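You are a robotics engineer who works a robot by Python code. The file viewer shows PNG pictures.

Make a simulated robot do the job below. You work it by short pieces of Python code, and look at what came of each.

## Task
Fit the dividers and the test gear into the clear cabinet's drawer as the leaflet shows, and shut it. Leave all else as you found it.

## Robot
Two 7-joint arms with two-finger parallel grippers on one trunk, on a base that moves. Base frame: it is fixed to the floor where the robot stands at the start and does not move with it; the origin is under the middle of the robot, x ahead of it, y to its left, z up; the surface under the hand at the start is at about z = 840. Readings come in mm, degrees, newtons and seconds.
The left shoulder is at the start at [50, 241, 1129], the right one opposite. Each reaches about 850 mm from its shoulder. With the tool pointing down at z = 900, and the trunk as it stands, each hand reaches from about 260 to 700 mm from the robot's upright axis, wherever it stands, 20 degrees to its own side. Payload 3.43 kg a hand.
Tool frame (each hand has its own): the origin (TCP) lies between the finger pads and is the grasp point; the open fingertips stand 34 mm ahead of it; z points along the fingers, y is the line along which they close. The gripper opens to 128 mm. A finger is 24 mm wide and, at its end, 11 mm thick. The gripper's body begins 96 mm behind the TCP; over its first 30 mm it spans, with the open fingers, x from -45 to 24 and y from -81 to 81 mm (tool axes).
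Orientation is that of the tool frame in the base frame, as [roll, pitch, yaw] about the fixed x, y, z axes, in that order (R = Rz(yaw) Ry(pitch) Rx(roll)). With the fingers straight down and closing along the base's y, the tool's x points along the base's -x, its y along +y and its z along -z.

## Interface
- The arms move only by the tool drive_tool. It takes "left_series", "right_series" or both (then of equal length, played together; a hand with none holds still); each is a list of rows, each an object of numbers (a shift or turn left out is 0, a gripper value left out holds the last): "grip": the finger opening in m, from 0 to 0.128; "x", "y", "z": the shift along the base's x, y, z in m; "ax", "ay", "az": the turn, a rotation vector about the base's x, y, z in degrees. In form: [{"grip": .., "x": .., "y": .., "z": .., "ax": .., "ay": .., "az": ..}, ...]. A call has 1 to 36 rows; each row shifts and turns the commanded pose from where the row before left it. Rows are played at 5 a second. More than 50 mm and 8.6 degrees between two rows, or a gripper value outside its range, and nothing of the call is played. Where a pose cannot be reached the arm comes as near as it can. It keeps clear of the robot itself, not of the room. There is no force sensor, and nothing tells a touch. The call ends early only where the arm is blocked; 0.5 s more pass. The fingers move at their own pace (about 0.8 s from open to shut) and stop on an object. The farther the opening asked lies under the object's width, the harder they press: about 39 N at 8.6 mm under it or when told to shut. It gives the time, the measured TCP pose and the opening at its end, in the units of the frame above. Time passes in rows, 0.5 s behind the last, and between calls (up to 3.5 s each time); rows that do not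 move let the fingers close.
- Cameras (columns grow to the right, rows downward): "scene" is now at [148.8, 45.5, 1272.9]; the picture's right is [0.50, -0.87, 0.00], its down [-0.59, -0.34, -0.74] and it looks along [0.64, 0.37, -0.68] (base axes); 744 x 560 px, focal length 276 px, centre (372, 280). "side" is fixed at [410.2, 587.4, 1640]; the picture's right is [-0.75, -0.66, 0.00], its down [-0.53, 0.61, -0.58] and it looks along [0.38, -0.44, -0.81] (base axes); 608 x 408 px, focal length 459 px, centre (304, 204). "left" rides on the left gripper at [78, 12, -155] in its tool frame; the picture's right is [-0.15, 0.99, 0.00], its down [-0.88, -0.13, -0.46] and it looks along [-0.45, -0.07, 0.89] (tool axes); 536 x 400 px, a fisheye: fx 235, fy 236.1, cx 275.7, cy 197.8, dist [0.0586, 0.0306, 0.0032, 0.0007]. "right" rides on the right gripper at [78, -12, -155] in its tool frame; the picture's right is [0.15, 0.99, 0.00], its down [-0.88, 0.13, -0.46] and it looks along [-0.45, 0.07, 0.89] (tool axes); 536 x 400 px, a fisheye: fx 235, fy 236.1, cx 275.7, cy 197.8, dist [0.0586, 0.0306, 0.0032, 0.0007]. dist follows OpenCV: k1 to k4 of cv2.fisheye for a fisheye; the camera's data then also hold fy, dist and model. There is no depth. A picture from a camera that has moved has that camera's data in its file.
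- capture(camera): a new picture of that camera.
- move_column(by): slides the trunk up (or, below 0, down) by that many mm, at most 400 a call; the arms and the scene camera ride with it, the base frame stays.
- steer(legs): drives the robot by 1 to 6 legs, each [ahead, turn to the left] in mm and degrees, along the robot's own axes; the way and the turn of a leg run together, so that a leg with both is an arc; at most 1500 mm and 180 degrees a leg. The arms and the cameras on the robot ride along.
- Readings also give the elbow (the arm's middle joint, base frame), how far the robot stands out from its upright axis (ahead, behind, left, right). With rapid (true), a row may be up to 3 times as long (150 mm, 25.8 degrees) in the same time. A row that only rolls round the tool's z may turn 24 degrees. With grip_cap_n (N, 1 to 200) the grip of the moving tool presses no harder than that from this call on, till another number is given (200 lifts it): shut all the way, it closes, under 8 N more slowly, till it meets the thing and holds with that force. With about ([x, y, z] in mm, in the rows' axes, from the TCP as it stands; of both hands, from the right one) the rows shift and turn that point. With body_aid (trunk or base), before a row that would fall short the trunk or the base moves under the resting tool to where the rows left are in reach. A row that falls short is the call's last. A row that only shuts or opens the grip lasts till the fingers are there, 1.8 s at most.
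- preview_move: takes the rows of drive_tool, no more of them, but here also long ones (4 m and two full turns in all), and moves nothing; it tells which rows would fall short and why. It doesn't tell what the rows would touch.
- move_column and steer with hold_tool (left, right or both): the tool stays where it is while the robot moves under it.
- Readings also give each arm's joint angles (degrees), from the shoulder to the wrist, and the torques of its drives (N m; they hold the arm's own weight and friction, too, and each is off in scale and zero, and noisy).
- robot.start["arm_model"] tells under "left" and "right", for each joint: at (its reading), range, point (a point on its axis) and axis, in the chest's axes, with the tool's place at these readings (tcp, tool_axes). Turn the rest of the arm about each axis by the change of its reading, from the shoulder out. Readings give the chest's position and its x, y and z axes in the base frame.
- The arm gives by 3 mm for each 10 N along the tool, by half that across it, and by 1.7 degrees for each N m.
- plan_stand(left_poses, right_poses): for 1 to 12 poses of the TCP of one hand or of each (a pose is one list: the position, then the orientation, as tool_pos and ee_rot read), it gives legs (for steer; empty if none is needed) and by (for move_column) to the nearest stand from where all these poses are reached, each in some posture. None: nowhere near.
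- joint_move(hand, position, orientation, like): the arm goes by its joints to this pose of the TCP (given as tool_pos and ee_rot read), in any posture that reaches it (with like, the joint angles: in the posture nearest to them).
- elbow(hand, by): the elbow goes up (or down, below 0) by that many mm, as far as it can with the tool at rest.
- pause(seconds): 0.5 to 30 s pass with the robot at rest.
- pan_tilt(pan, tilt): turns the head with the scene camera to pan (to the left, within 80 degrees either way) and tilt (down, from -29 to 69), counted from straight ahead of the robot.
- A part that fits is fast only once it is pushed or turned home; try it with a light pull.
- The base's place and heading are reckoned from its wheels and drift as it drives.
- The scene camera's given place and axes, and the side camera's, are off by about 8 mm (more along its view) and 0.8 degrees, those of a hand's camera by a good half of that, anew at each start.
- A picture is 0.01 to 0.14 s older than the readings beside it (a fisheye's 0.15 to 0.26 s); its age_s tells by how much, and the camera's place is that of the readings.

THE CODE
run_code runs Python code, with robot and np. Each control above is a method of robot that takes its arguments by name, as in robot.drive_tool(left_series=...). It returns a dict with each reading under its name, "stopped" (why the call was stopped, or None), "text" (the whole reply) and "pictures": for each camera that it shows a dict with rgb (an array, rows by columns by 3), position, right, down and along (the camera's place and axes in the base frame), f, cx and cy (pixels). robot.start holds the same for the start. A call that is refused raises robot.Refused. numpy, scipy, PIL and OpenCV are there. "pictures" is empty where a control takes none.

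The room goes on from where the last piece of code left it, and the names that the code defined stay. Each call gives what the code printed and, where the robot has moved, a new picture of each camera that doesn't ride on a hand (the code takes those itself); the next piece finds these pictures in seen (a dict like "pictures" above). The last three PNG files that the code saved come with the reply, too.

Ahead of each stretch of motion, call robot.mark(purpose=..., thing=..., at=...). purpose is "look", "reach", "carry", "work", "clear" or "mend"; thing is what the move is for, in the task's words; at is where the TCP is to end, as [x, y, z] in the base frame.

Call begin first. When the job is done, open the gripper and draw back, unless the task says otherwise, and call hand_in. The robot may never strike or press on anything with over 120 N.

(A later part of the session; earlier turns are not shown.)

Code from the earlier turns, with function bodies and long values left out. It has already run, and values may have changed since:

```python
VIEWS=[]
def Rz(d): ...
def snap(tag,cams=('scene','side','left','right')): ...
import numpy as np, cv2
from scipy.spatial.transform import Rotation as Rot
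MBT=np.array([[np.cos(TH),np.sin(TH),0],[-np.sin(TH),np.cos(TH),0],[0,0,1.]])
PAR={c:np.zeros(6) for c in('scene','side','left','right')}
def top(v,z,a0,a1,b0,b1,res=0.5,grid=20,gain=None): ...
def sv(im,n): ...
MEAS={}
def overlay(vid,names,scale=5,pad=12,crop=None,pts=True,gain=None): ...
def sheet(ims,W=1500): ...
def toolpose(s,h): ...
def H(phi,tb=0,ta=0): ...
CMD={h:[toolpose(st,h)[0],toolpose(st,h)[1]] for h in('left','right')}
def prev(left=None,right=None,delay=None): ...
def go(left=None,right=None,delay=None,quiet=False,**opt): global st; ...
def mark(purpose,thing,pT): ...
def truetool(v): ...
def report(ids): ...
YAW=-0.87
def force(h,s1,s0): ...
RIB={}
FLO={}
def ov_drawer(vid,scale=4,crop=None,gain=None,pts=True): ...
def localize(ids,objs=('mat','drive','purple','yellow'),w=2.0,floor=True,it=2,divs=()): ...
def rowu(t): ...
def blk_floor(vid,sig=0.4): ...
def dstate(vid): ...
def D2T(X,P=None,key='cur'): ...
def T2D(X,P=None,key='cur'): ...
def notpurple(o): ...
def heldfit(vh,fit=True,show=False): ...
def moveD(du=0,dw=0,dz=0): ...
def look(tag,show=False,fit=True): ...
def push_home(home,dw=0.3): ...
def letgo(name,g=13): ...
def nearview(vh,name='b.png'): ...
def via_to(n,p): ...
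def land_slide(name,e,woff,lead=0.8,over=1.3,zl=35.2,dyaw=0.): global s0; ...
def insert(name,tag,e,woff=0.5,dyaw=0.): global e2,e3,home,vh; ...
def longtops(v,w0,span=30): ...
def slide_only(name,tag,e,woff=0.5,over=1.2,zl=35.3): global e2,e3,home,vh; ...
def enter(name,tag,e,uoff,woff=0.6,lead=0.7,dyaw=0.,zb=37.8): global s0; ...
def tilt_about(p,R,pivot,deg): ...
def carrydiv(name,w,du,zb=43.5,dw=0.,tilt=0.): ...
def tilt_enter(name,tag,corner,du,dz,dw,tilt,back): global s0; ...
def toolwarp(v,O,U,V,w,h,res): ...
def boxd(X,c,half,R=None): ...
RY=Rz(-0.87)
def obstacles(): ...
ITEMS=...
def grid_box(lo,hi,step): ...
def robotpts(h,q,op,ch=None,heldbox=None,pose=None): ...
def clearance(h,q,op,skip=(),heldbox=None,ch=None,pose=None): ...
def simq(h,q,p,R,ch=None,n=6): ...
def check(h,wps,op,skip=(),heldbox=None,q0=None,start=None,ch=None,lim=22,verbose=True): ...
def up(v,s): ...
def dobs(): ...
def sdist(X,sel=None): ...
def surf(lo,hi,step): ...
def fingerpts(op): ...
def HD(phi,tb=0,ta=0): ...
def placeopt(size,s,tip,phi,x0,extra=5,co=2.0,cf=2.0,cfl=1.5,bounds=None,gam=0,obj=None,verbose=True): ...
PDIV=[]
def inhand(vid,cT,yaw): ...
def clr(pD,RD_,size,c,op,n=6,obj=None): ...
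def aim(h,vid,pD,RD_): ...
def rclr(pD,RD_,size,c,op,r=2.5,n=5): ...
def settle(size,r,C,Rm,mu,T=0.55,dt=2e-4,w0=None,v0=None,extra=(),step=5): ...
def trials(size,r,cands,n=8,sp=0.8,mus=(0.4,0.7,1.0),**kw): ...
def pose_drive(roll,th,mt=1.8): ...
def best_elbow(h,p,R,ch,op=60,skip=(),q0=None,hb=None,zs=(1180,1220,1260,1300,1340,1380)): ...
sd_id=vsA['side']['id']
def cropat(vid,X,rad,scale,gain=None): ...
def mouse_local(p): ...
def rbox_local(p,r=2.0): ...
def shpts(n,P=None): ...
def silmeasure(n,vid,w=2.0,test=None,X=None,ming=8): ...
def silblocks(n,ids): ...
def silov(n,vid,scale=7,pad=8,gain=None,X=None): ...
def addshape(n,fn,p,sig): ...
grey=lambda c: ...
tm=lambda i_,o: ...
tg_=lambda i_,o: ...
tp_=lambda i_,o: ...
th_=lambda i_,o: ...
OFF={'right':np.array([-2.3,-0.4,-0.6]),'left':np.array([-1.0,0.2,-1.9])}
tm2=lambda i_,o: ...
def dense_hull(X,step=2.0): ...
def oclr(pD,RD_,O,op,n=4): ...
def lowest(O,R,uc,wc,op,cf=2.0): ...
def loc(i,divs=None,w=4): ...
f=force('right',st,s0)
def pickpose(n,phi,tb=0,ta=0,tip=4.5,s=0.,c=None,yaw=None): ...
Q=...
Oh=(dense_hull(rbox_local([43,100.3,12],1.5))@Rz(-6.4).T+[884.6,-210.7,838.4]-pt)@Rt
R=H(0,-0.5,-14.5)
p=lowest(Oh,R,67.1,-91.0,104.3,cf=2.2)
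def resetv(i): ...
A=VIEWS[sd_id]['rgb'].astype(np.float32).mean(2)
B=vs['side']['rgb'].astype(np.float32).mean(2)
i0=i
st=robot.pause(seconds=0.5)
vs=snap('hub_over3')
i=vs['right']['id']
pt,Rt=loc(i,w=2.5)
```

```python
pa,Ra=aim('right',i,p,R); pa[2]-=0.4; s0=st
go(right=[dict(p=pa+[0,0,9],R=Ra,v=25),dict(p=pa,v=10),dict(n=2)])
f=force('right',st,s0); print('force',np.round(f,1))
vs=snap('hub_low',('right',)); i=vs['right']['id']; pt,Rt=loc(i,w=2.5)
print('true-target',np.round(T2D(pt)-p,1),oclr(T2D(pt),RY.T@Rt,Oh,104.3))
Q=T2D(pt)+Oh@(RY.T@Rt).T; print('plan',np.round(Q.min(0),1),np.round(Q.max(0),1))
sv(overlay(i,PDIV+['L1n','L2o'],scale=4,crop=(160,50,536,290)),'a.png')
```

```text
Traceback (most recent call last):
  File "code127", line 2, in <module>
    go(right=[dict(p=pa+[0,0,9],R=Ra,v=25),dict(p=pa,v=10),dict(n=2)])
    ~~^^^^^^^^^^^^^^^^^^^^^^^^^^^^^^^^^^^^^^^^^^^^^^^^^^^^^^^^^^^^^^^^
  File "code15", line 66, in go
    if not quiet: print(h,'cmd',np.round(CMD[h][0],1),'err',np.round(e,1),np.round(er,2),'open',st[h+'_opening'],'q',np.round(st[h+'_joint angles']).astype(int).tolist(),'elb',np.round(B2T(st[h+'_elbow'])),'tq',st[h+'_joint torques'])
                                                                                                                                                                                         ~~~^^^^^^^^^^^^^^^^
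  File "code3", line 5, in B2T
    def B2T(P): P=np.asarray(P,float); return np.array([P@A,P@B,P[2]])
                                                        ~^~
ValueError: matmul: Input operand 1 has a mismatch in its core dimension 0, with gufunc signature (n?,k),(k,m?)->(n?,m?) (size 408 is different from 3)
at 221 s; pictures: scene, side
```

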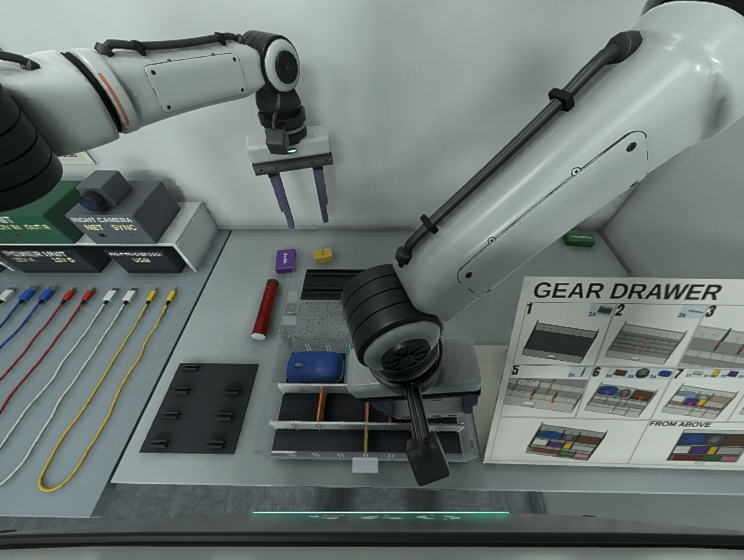

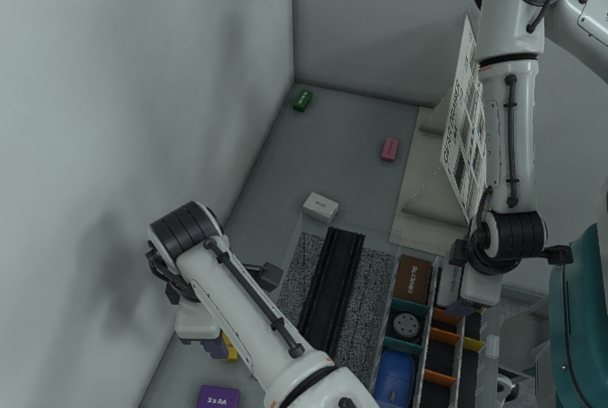

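```python
A=MBT[0].copy(); B=MBT[1].copy()
import types,dis
used={}
for n_,f_ in list(globals().items()):
    if isinstance(f_,types.FunctionType) and f_.__globals__ is globals():
        def walk(co):
            for ins in dis.get_instructions(co):
                if ins.opname=='LOAD_GLOBAL' and ins.argval in globals() and not callable(globals()[ins.argval]) and not isinstance(globals()[ins.argval],types.ModuleType): used.setdefault(ins.argval,set()).add(n_)
            for c_ in co.co_consts:
                if isinstance(c_,types.CodeType): walk(c_)
        walk(f_.__code__)
print({k_:sorted(v_)[:3] for k_,v_ in used.items() if len(k_)<=3})
print(st['stopped'],CMD['right'][0],toolpose(st,'right')[0],st['right_joint angles'])
f=force('right',st,s0); print('force',np.round(f,1))
vs=snap('hub_low',('right',)); i=vs['right']['id']; pt,Rt=loc(i,w=2.5)
print('true-target',np.round(T2D(pt)-p,1),oclr(T2D(pt),RY.T@Rt,Oh,104.3))
Q=T2D(pt)+Oh@(RY.T@Rt).T; print('plan',np.round(Q.min(0),1),np.round(Q.max(0),1))
sv(overlay(i,PDIV+['L1n','L2o'],scale=4,crop=(160,50,536,290)),'a.png')
```

```text
{'A': ['B2T', 'T2B', 'topview'], 'B': ['B2T', 'T2B', 'leaflet'], 'Z': ['T2B'], 'AM': ['fk', 'ik', 'jaxes'], 'st': ['best_elbow', 'check', 'chest'], 'PAR': ['_D2T', '_T2D', 'addbox'], 'MBT': ['campose', 'chest', 'mark'], 'PRI': ['addbox', 'addshape', 'gn'], 'PTS': ['allblocks', 'res_p3', 'res_pts'], 'BOX': ['addbox', 'blk_box', 'corners'], 'SG': ['corners'], 'EDG': ['measure', 'overlay'], 'NOM': ['finger_edges', 'pjt', 'prep'], 'FP': ['res_fp'], 'FE': ['finger_edges', 'res_fe'], 'R0': ['H', 'pickpose'], 'CMD': ['aim', 'carrydiv', 'check'], 'LOG': ['go'], 'DK': ['D2T', 'T2D', 'dstate'], 'RIB': ['blk_rib', 'drblocks', 'measure_ribs'], 'FLO': ['blk_floor', 'drblocks', 'measure_floor'], 'CI':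 ['blk_floor'], 'DIV': ['allkeys'], 'XK': ['allkeys'], 'YAW': ['pickdiv'], 'Rs': ['carrydiv'], 'LEN': ['carrydiv', 'heldfit', 'nearview'], 'ea': ['moveD', 'nearview'], 'eb': ['moveD', 'nearview', 'tilt_about'], 's0': ['enter', 'land_slide', 'push_home'], 'e': ['nearview'], 'e2': ['insert', 'slide_only'], 'e3': ['insert', 'slide_only'], 'ang': ['obstacles'], 'RY': ['HD', 'aim', 'obstacles'], 'Wd': ['dobs'], 'Dd': ['dobs'], 'DLO': ['placeopt', 'sdist', 'settle'], 'DHI': ['placeopt', 'sdist', 'settle'], 'DN': ['clr', 'oclr', 'placeopt'], 'rng': ['trials'], 'r': ['pose_drive'], 'c': ['pose_drive'], 'SH': ['addshape', 'shpts'], 'SIL': ['silblocks', 'silmeasure', 'silov']}
None [466.35626208 -72.90218065 938.6372985 ] [466.94535988 -71.32678941 937.5       ] [120.5, 0.1, -122.7, 125.2, 107.3, -61.4, 108.9]
force [ 0.  -0.2 -3.4  0.  -0.  -0. ]
297 hub_low [465.7 -70.8 937.4] -read [-1.2  0.5 -0.1] -camread [-0.6 -0.7 -1.1] rot-read [-0.02 -0.12  0.02]
true-cmd [-0.6  2.1 -1.2] [-0.01  0.04  0.05]
true-target [-0.1 -0.   0.4] ([('right', 3.7), ('L2', 4.7), ('L1', 4.8), ('rib', 5.3)], [('f:O-1', 2.6), ('f:right', 3.1), ('f:rib', 6.5)])
plan [  45.  -141.4   35.7] [ 89.  -40.6  77. ]
at 221 s; pictures: a.png
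```

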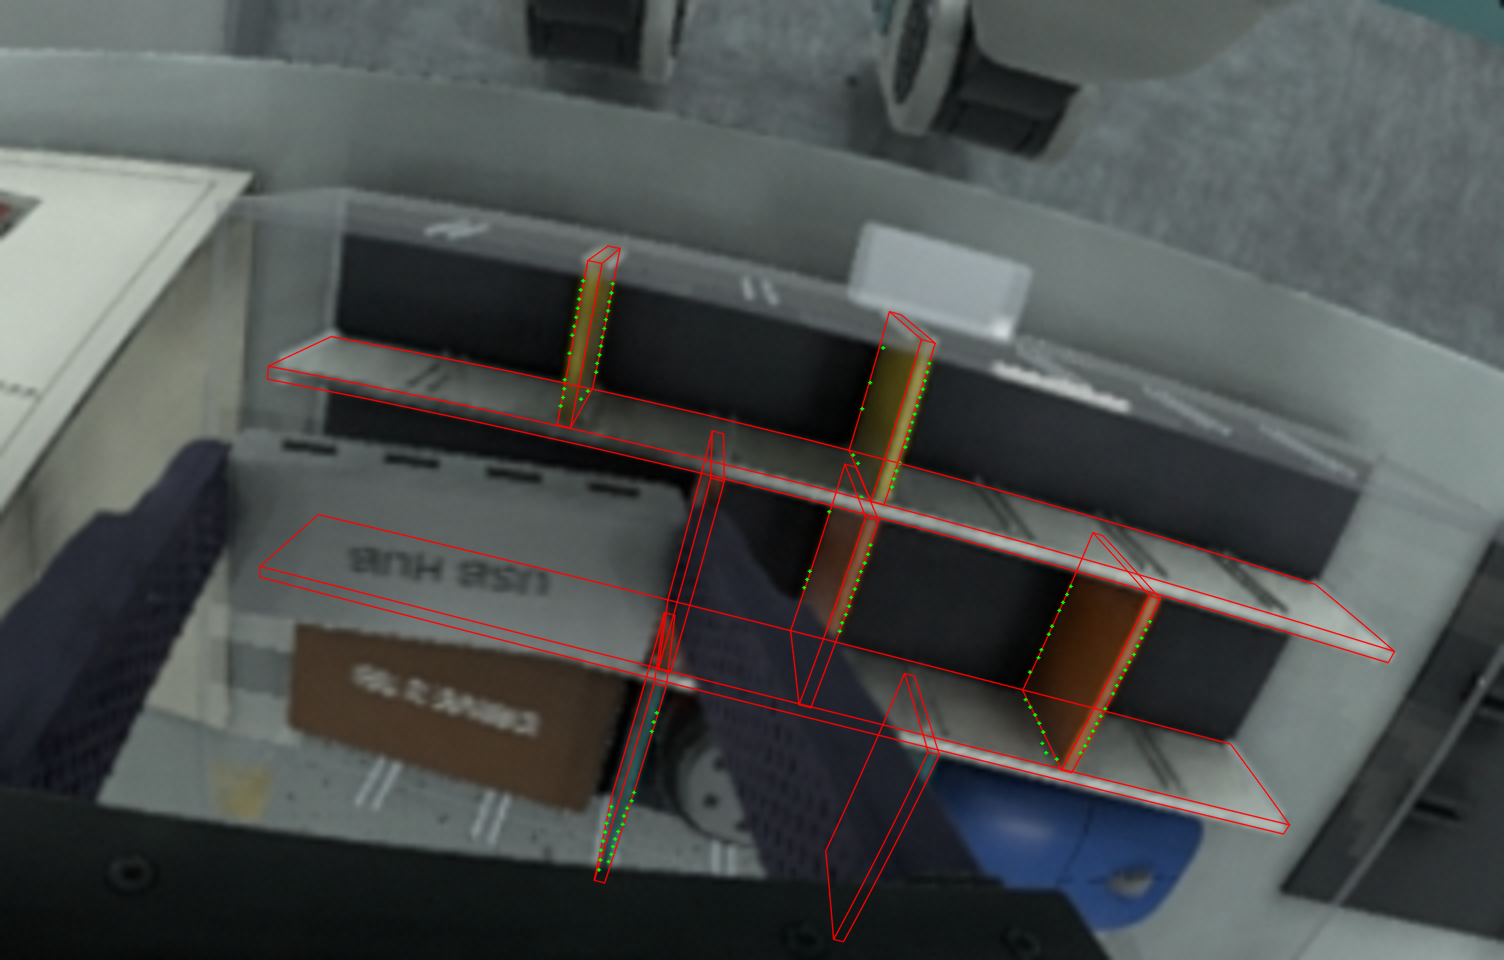

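```python
Z=np.array([0,0,1.])
mark('clear','hub',CMD['right'][0]+[0,0,60])
go(right=[dict(g=105),dict(n=2)])
vs=snap('hub_rel'); i=vs['right']['id']; pt,Rt=loc(i,w=2.5)
sv(np.array(up(vs['right'],2.5)),'a.png')
Xh=rbox_local([43,100.3,12],1.5)@Rz(YAW).T+D2T([67,-91.5,0])
sv(sheet([silov('x',vs[c_]['id'],scale=s_,pad=14,gain=(0,200),X=Xh) for c_,s_ in(('right',6),('side',9))],1800),'b.png')
```

```text
right cmd [466.4 -72.9 938.6] err [ 0.7  1.5 -1.4] [0.01 0.16 0.03] open 104.9 q [120, 0, -123, 125, 107, -61, 109] elb [ 527. -226. 1367.] tq [12.96, 2.56, 3.92, 0.36, -0.21, -0.29, -0.2]
301 hub_rel [465.8 -70.9 937.3] -read [-1.2  0.4  0.1] -camread [-0.5 -0.7 -0.8] rot-read [ 0.05 -0.1   0.02]
true-cmd [-0.5  2.  -1.3] [0.05 0.05 0.06]
at 223 s; pictures: scene, side, a.png, b.png
```

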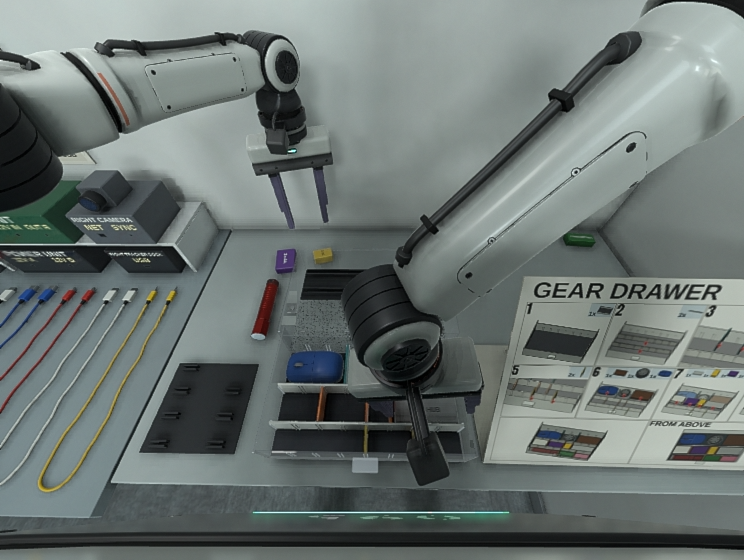

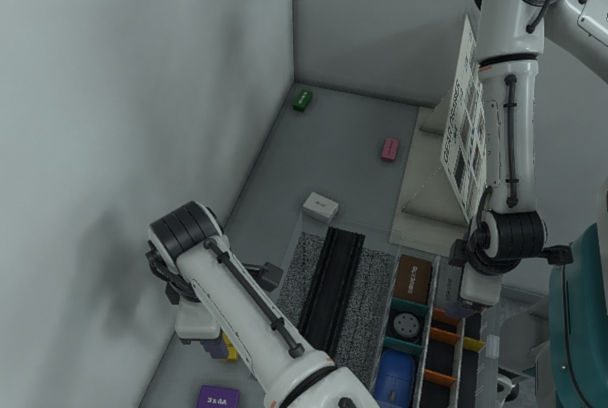

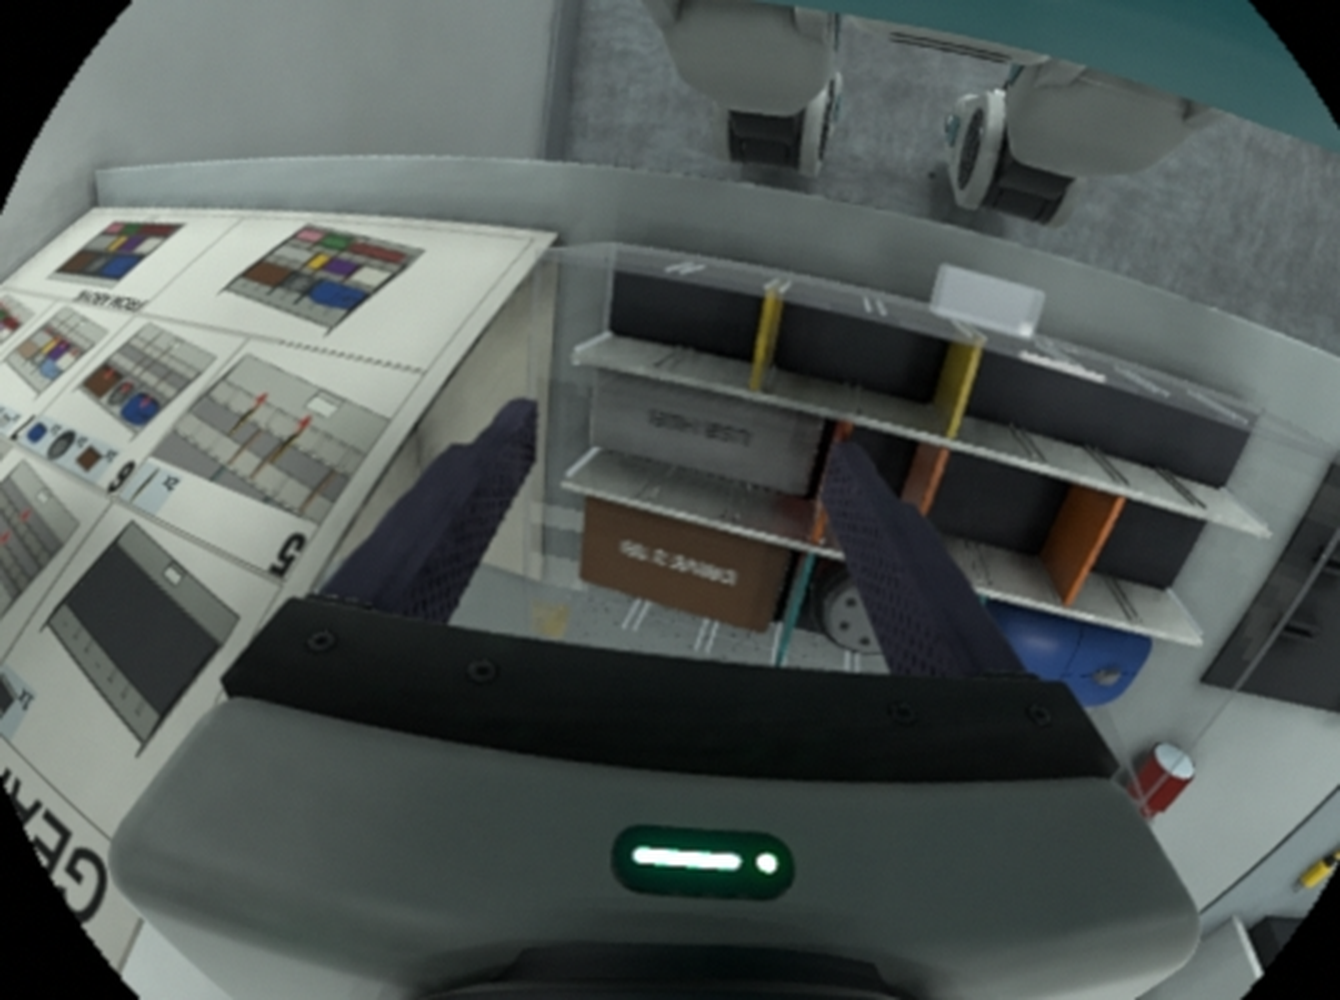

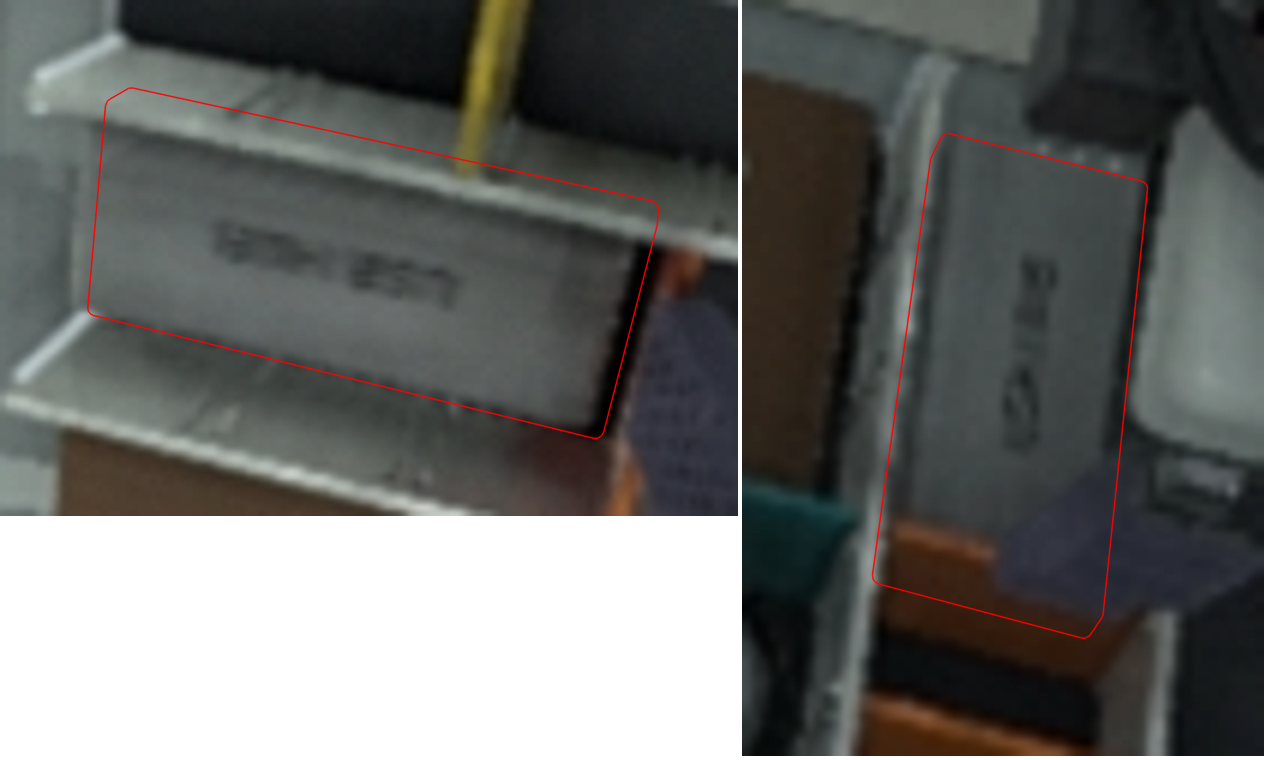

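```python
ITEMS['white']=((747.1,-205.4),(62,42,24.5),-14.7)
pkw,Rkw=pickpose('white',165.3,0,0,16); OFF['right']=np.array([-1.2,0.2,-1.0]); p0=CMD['right'][0].copy(); hw_=pkw-OFF['right']+[0,0,26]
W=[dict(p=p0+[2,5,30],v=30),dict(p=p0+[25,8,62],R=H(8,0,-8),r=10),dict(p=[640,-95,1005],R=H(80),r=10,g=58),dict(p=[735,-195,985],R=H(150),r=10),dict(p=hw_,R=Rkw,v=35),dict(n=2)]
q=check('right',W,105,skip=('table',),lim=45); r_=prev(right=W)
if 'every row' in r_['text']:
    mark('reach','white charger',pkw-OFF['right']); go(right=W)
    vs=snap('wh_hover'); iw=vs['right']['id']
    sv(np.array(up(vs['right'],2.5)),'a.png')
    sv(sheet([cropat(vs['left']['id'],[824.3,122.8,858],24,14,(20,220)),cropat(269,[824.3,122.8,858],24,14,(20,220))]),'b.png')
```

```text
right 28 rows; ik err 0.0 q [96, 32, -112, 79, 99, -73, -121] elbow [ 529. -393. 1237.] 
    [('finger', 'O-1', 10.9, 0), ('finger', 'L1', 12.3, 0), ('finger', 'cabinet', 12.9, 25), ('finger', 'dright', 17.2, 0), ('finger', 'white', 20.2, 25), ('finger', 'leaflet', 22.2, 0), ('finger', 'L2', 23.1, 0), ('finger', 'T-1', 26.3, 0), ('finger', 'rack', 26.5, 18), ('body', 'leaflet', 28.5, 6), ('finger', 'O0', 30.3, 0), ('finger', 'Y0', 31.9, 0)]
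28 rows: every row is in reach
right cmd [ 748.3 -205.6  915.6] err [ 1.1  0.9 -0.4] [ 0.07 -0.12  0.3 ] open 58.1 q [95, 32, -110, 79, 98, -73, -121] elb [ 534. -394. 1236.] tq [18.92, 0.88, 5.93, 0.83, -0.39, 0.27, -0.14]
at 228 s; pictures: scene, side, a.png, b.png
```

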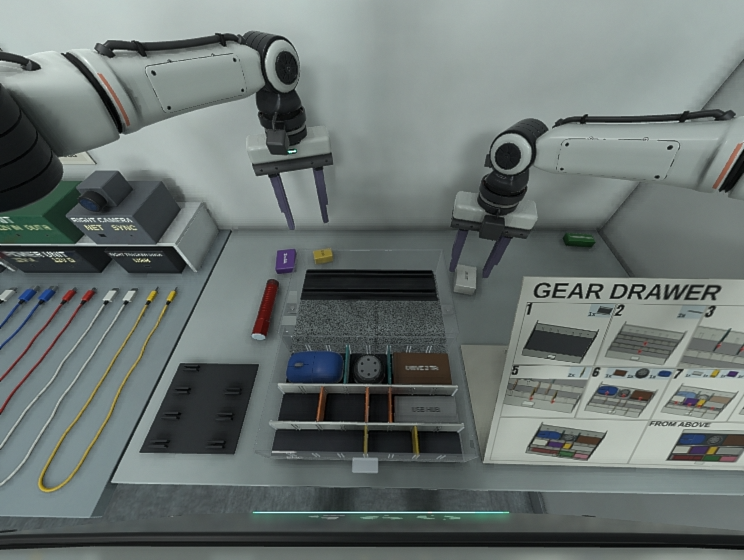

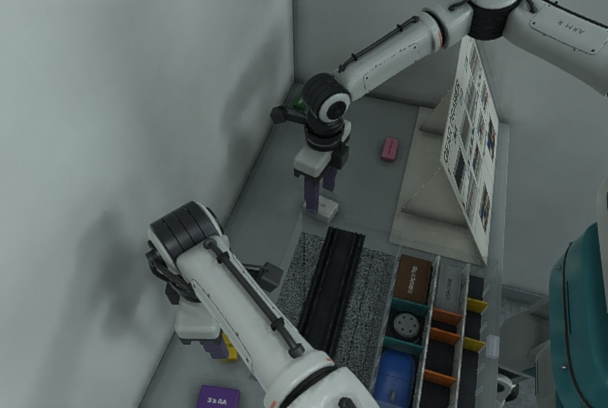

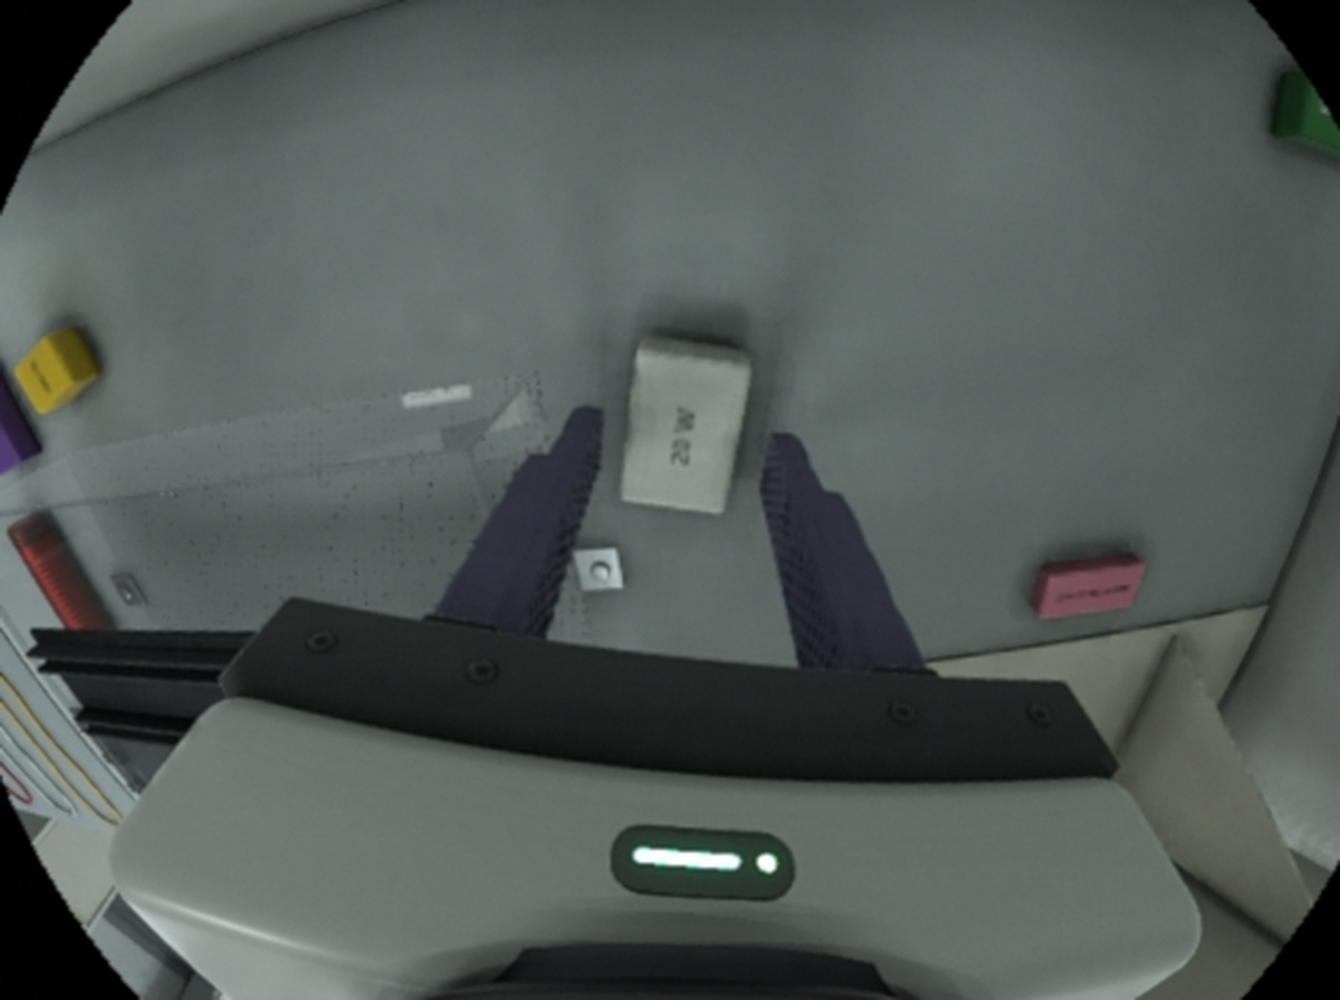

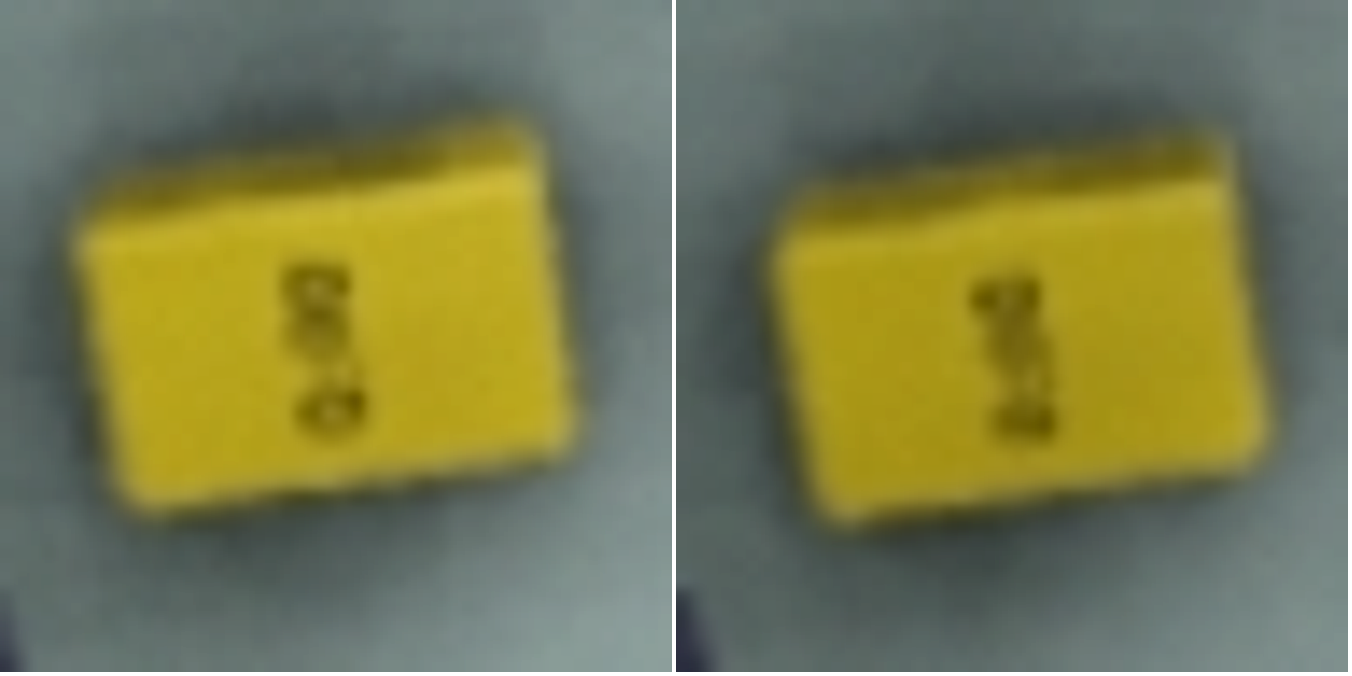

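```python
acc=[]
for _ in range(10):
    pc=robot.capture(camera='left')['pictures']['left']['rgb'].astype(float); acc.append(pc)
vL=dict(vs['left']); vL['rgb']=np.mean(acc,0).astype(np.uint8)
iL=vs['left']['id']; localize([iL],objs=('purple','yellow'),floor=False); report([iL]); pt,Rt=truetool(VIEWS[iL]); print('true-cmd',pt-CMD['left'][0]); vL['R0'],vL['C0']=VIEWS[iL]['R0'],VIEWS[iL]['C0']
im=top(vL,858.8,795,855,95,150,res=0.1,grid=0,gain=(20,220)); sv(np.hstack([np.rot90(im,1),np.rot90(im,-1)]).copy(),'a.png')
ITEMS['yellow']=((824.3,122.8),(28,43.5,20.3),15.0)
pky,Rky=pickpose('yellow',-75,0,0,12); OFF['left']=pt-CMD['left'][0]
W=[dict(p=[822,124,965],R=H(-45),g=42),dict(p=pky-OFF['left']+[0,0,24],R=Rky),dict(n=2)]
q=check('left',W,58,skip=('table',),lim=45); q=check('left',[dict(p=pky)],42,skip=('table',),lim=45,q0=q,start=(pky+[0,0,24],Rky))
Oy=(dense_hull(rbox_local([28,43.5,20.3],1.5))@Rz(15).T+[824.3,122.8,838.6]-pky)@Rky
R=H(0); p=lowest(Oy,R,66.9,-18.2,32.5); print(p,oclr(p,R,Oy,32.5),(p+Oy@R.T)[:,2].min())
prev(left=[dict(p=[640,60,1005],R=H(0)),dict(p=[520,0,1000]),dict(p=D2T(p)+[0,0,30],R=RY@R),dict(p=D2T(p))])
```

```text
304 wh_hover [812.9 135.1 997.6] -read [ 0.1 -0.5 -1.1] -camread [-1.6 -1.5 -0.1] rot-read [ 0.03 -0.02  0.1 ]
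true-cmd [-0.1626651   0.14405143 -2.40618911]
left 14 rows; ik err 0.0 q [88, 9, -103, 42, 98, -79, -42] elbow [ 566.  266. 1200.] 
    [('finger', 'cabinet', 13.9, 11), ('finger', 'yellow', 19.5, 11), ('body', 'backwall', 23.5, 9)]
left 1 rows; ik err 0.0 q [85, 8, -103, 40, 98, -77, -43] elbow [ 565.  261. 1185.] 
    [('finger', 'yellow', 7.0, 0), ('finger', 'cabinet', 13.7, 0), ('body', 'backwall', 25.9, 0)]
[ 66.9  -18.2   76.25] ([('rib', 2.4), ('rib', 2.4), ('rib', 2.4), ('rib', 2.4)], [('f:O0', 2.2), ('f:O-1', 2.2), ('f:rib', 13.4)]) 30.25
11 rows: every row is in reach
at 228 s; pictures: scene, side, a.png
```

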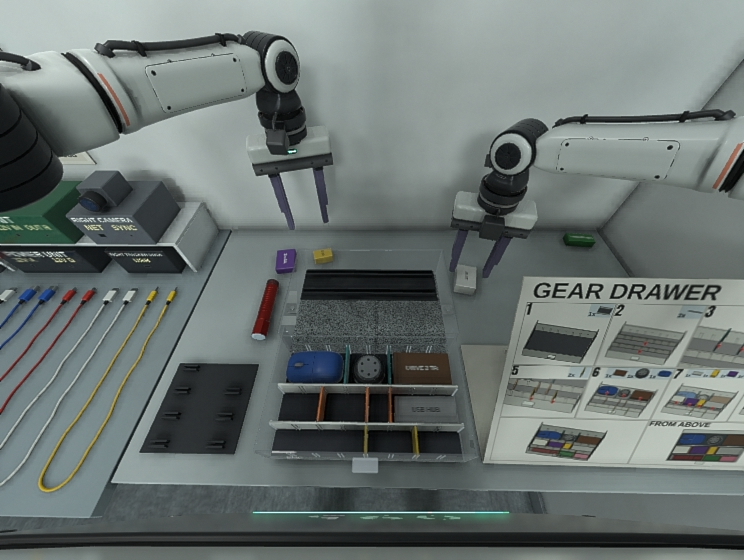

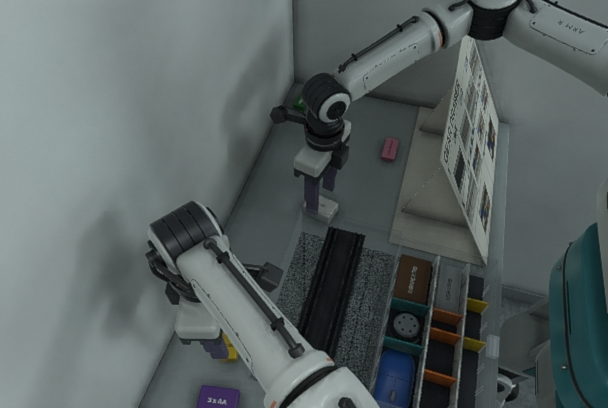

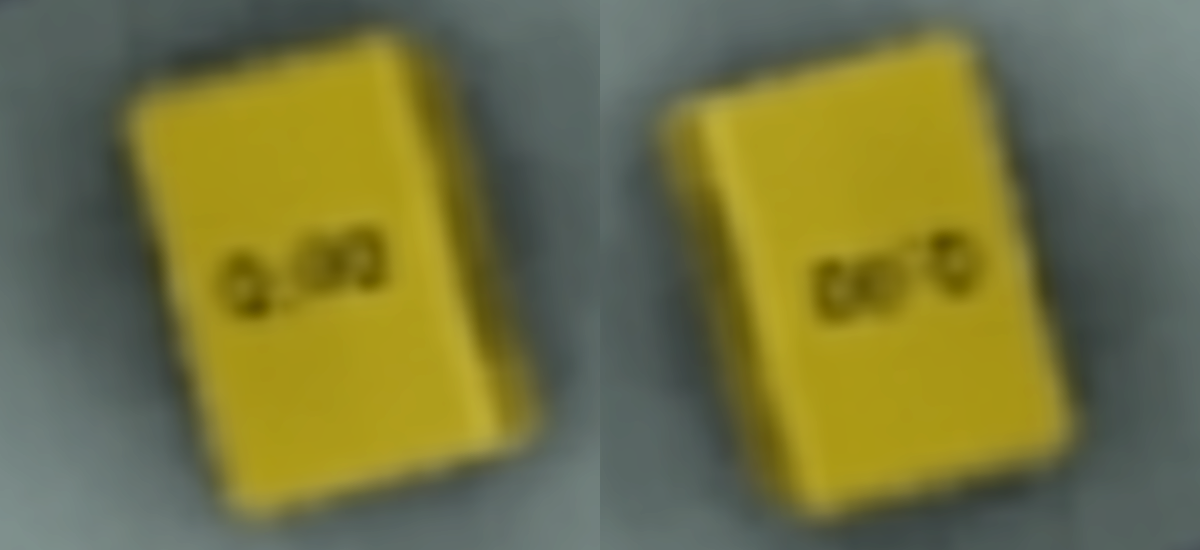

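```python
mark('reach','yellow box',pky-OFF['left'])
go(left=W)
vs=snap('ye_hover',('left',)); i=vs['left']['id']
def locfree(i,objs,w=3):
    localize([i],objs=objs,floor=False,w=w,it=3); report([i]); h=VIEWS[i]['cam']; pt,Rt=truetool(VIEWS[i])
    print('true-cmd',np.round(pt-CMD[h][0],1),np.round(Rot.from_matrix(Rt@CMD[h][1].T).as_rotvec(degrees=True),2)); return pt,Rt
pt,Rt=locfree(i,('purple','yellow'))
sv(np.array(up(vs['left'],2.5)),'a.png'); sv(sheet([overlay(i,[n],scale=7) for n in('yellow','purple')]),'b.png')
```

```text
left cmd [824.5 122.7 911. ] err [ 0.9  2.2 -0.3] [-0.19 -0.05  0.1 ] open 42.1 q [86, 9, -100, 42, 96, -80, -42] elb [ 564.  267. 1198.] tq [12.43, -0.57, 4.35, -0.25, -0.13, -0.01, 0.14]
306 ye_hover [825.1 123.1 908.3] -read [-0.2 -1.8 -2.4] -camread [-1.1 -1.2 -2.3] rot-read [ 0.   -0.07  0.01]
true-cmd [ 0.6  0.4 -2.7] [-0.19 -0.12  0.11]
at 231 s; pictures: scene, side, a.png, b.png
```

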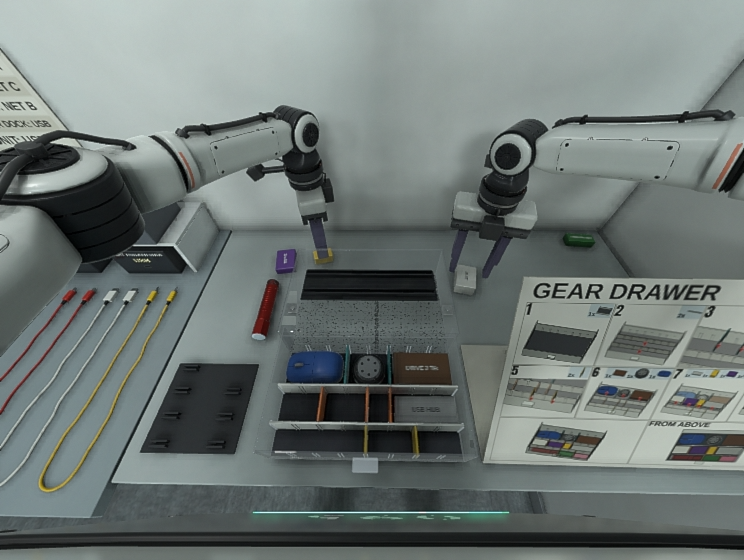

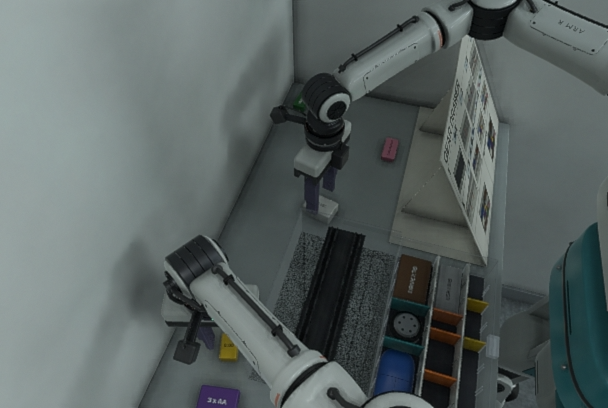

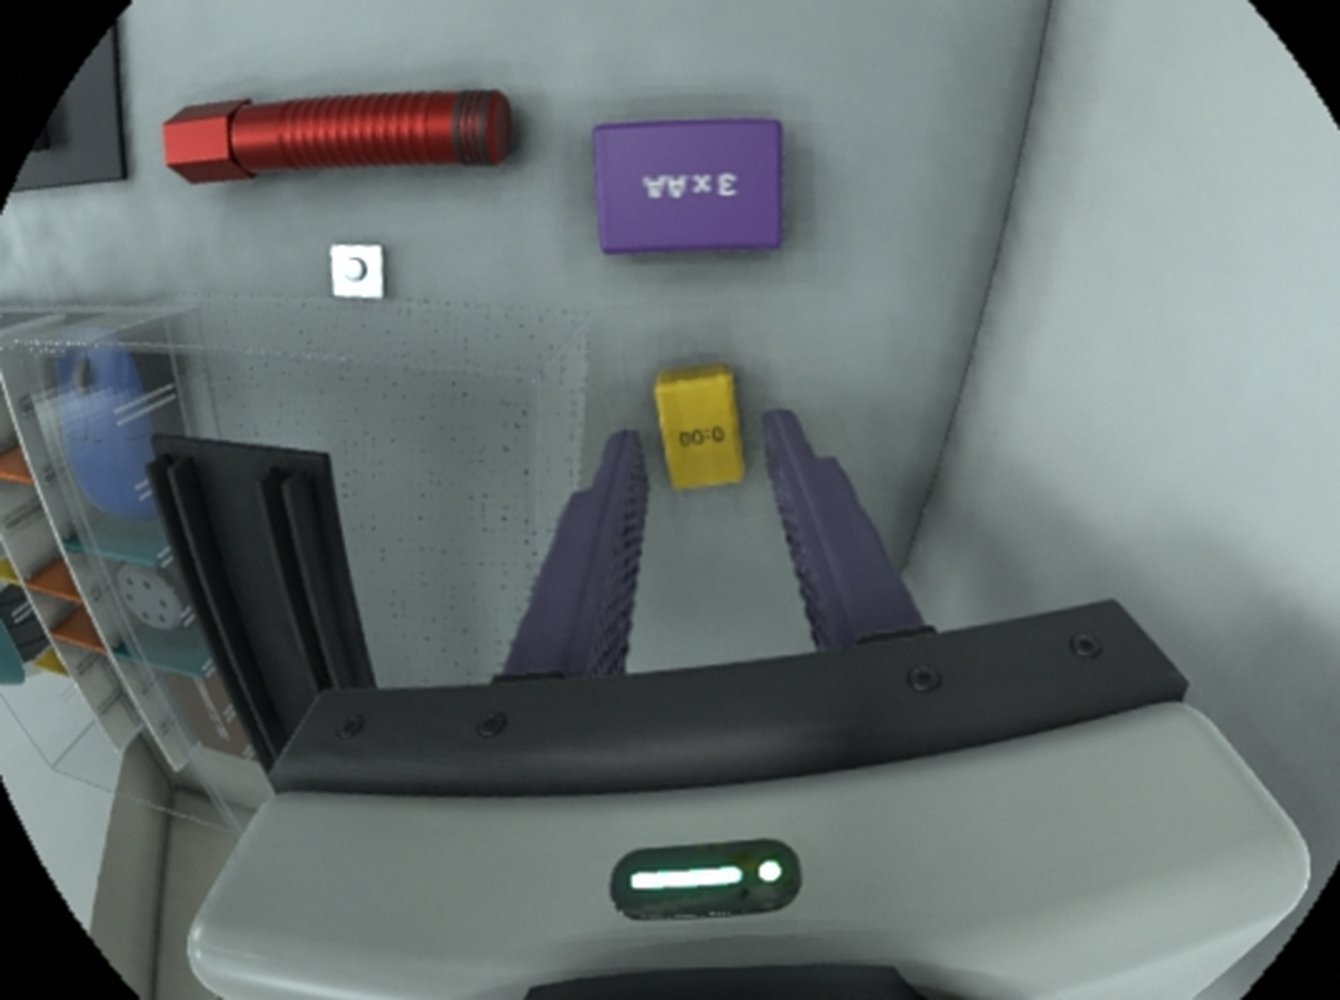

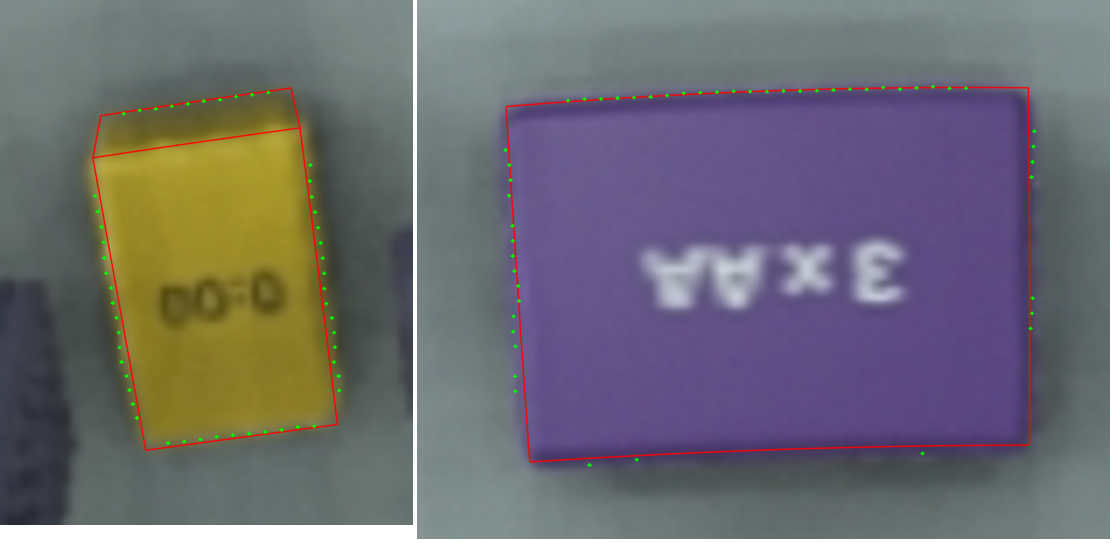

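```python
pkc=pky-np.array([0.5,0.3,-2.6])
go(left=[dict(p=pkc+[0,0,9],v=20),dict(p=pkc,v=10),dict(n=1)])
go(left=[dict(g=17)],grip_cap_n=25)
ig=snap('ye_grip',('left',))['left']['id']; pt,Rt=locfree(ig,('purple','yellow'),w=2)
Ly=st['left_opening']+1.0
Oy=(dense_hull(rbox_local([Ly,43.5,20.3],1.5))@Rz(15).T+[824.3,122.8,838.6]-pt)@Rt; Oy[:,1]-=(Oy[:,1].max()+Oy[:,1].min())/2; print(Oy.min(0),Oy.max(0))
R=H(0); p=lowest(Oy,R,66.9,-18.2,Ly+4); PD=D2T(p); RD=RY@R; p0=CMD['left'][0].copy(); OFF['left']=np.array([-0.5,0.8,-1.5]); hv=PD-OFF['left']+[0,0,24]
W=[dict(p=p0+[0,0,30],v=30),dict(p=p0+[-8,-2,92],R=H(-68),r=10),dict(p=[745,95,1008],R=H(-48),r=10),dict(p=[540,8,1000],R=RD,r=15),dict(p=hv+[4,0,20],r=6),dict(p=hv,v=20),dict(n=2)]
ITEMS.pop('yellow'); q=check('left',W,28,heldbox=grid_box(Oy.min(0),Oy.max(0),8),skip=('table',),lim=40); r_=prev(left=W)
if 'every row' in r_['text'] and 25<st['left_opening']<30:
    mark('carry','yellow box',PD-OFF['left']); go(left=W)
    vs=snap('ye_over',('left',)); i=vs['left']['id']; pt,Rt=loc(i,w=3)
    sv(overlay(i,PDIV+['L1n','L2o'],scale=3,crop=(30,20,520,300)),'a.png')
    sv(silov('x',i,scale=9,pad=18,gain=(0,200),X=pt+Oy@Rt.T),'b.png')
```

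```text
left cmd [823.8 122.5 887.2] err [ 1.3  1.4 -0.9] [-0.19 -0.05  0.1 ] open 42.1 q [84, 8, -102, 40, 96, -77, -43] elb [ 567.  263. 1184.] tq [12.44, -1.26, 4.34, -1.09, -0.15, -0.17, 0.14]
left cmd [823.8 122.5 887.2] err [ 1.3  1.2 -1. ] [-0.19 -0.05  0.1 ] open 28.0 q [84, 8, -102, 40, 96, -77, -43] elb [ 567.  263. 1184.] tq [12.18, -0.9, 4.17, -0.86, -0.17, -0.15, 0.11]
307 ye_grip [823.6 123.  884.5] -read [-1.5 -0.8 -1.7] -camread [-1.3 -0.8 -0.9] rot-read [-0.04 -0.05 -0.16]
true-cmd [-0.2  0.5 -2.7] [-0.24 -0.1  -0.06]
[-21.95940277 -14.52686207  25.51123434] [21.64440558 14.52686207 46.00623366]
left 18 rows; ik err 0.0 q [102, 9, -106, 122, 93, -72, 111] elbow [ 561.  265. 1277.] 
    [('held', 'O-1', 15.8, 15), ('held', 'O0', 16.0, 15), ('held', 'L2', 16.2, 15), ('held', 'L1', 16.4, 15), ('held', 'cabinet', 16.6, 3), ('held', 'T-1', 17.2, 15), ('held', 'Y0', 17.7, 15), ('finger', 'cabinet', 18.0, 2), ('held', 'rack', 22.3, 9), ('body', 'backwall', 26.4, 0), ('finger', 'O0', 27.8, 15), ('finger', 'O-1', 27.8, 15)]
18 rows: every row is in reach
left cmd [475.3  -7.7 949. ] err [ 1.2  2.1 -0.9] [ 0.1  -0.    0.27] open 28.3 q [103, 8, -106, 122, 94, -71, 110] elb [ 559.  264. 1279.] tq [7.26, -0.37, 5.95, -0.79, -0.17, -0.07, 0.12]
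308 ye_over [475.3  -7.8 947.6] -read [-1.2 -2.2 -0.5] -camread [ 0.7 -0.8 -0.1] rot-read [ 0.14 -0.09  0.04]
true-cmd [-0.  -0.1 -1.5] [ 0.24 -0.1   0.31]
at 237 s; pictures: scene, side, a.png, b.png
```

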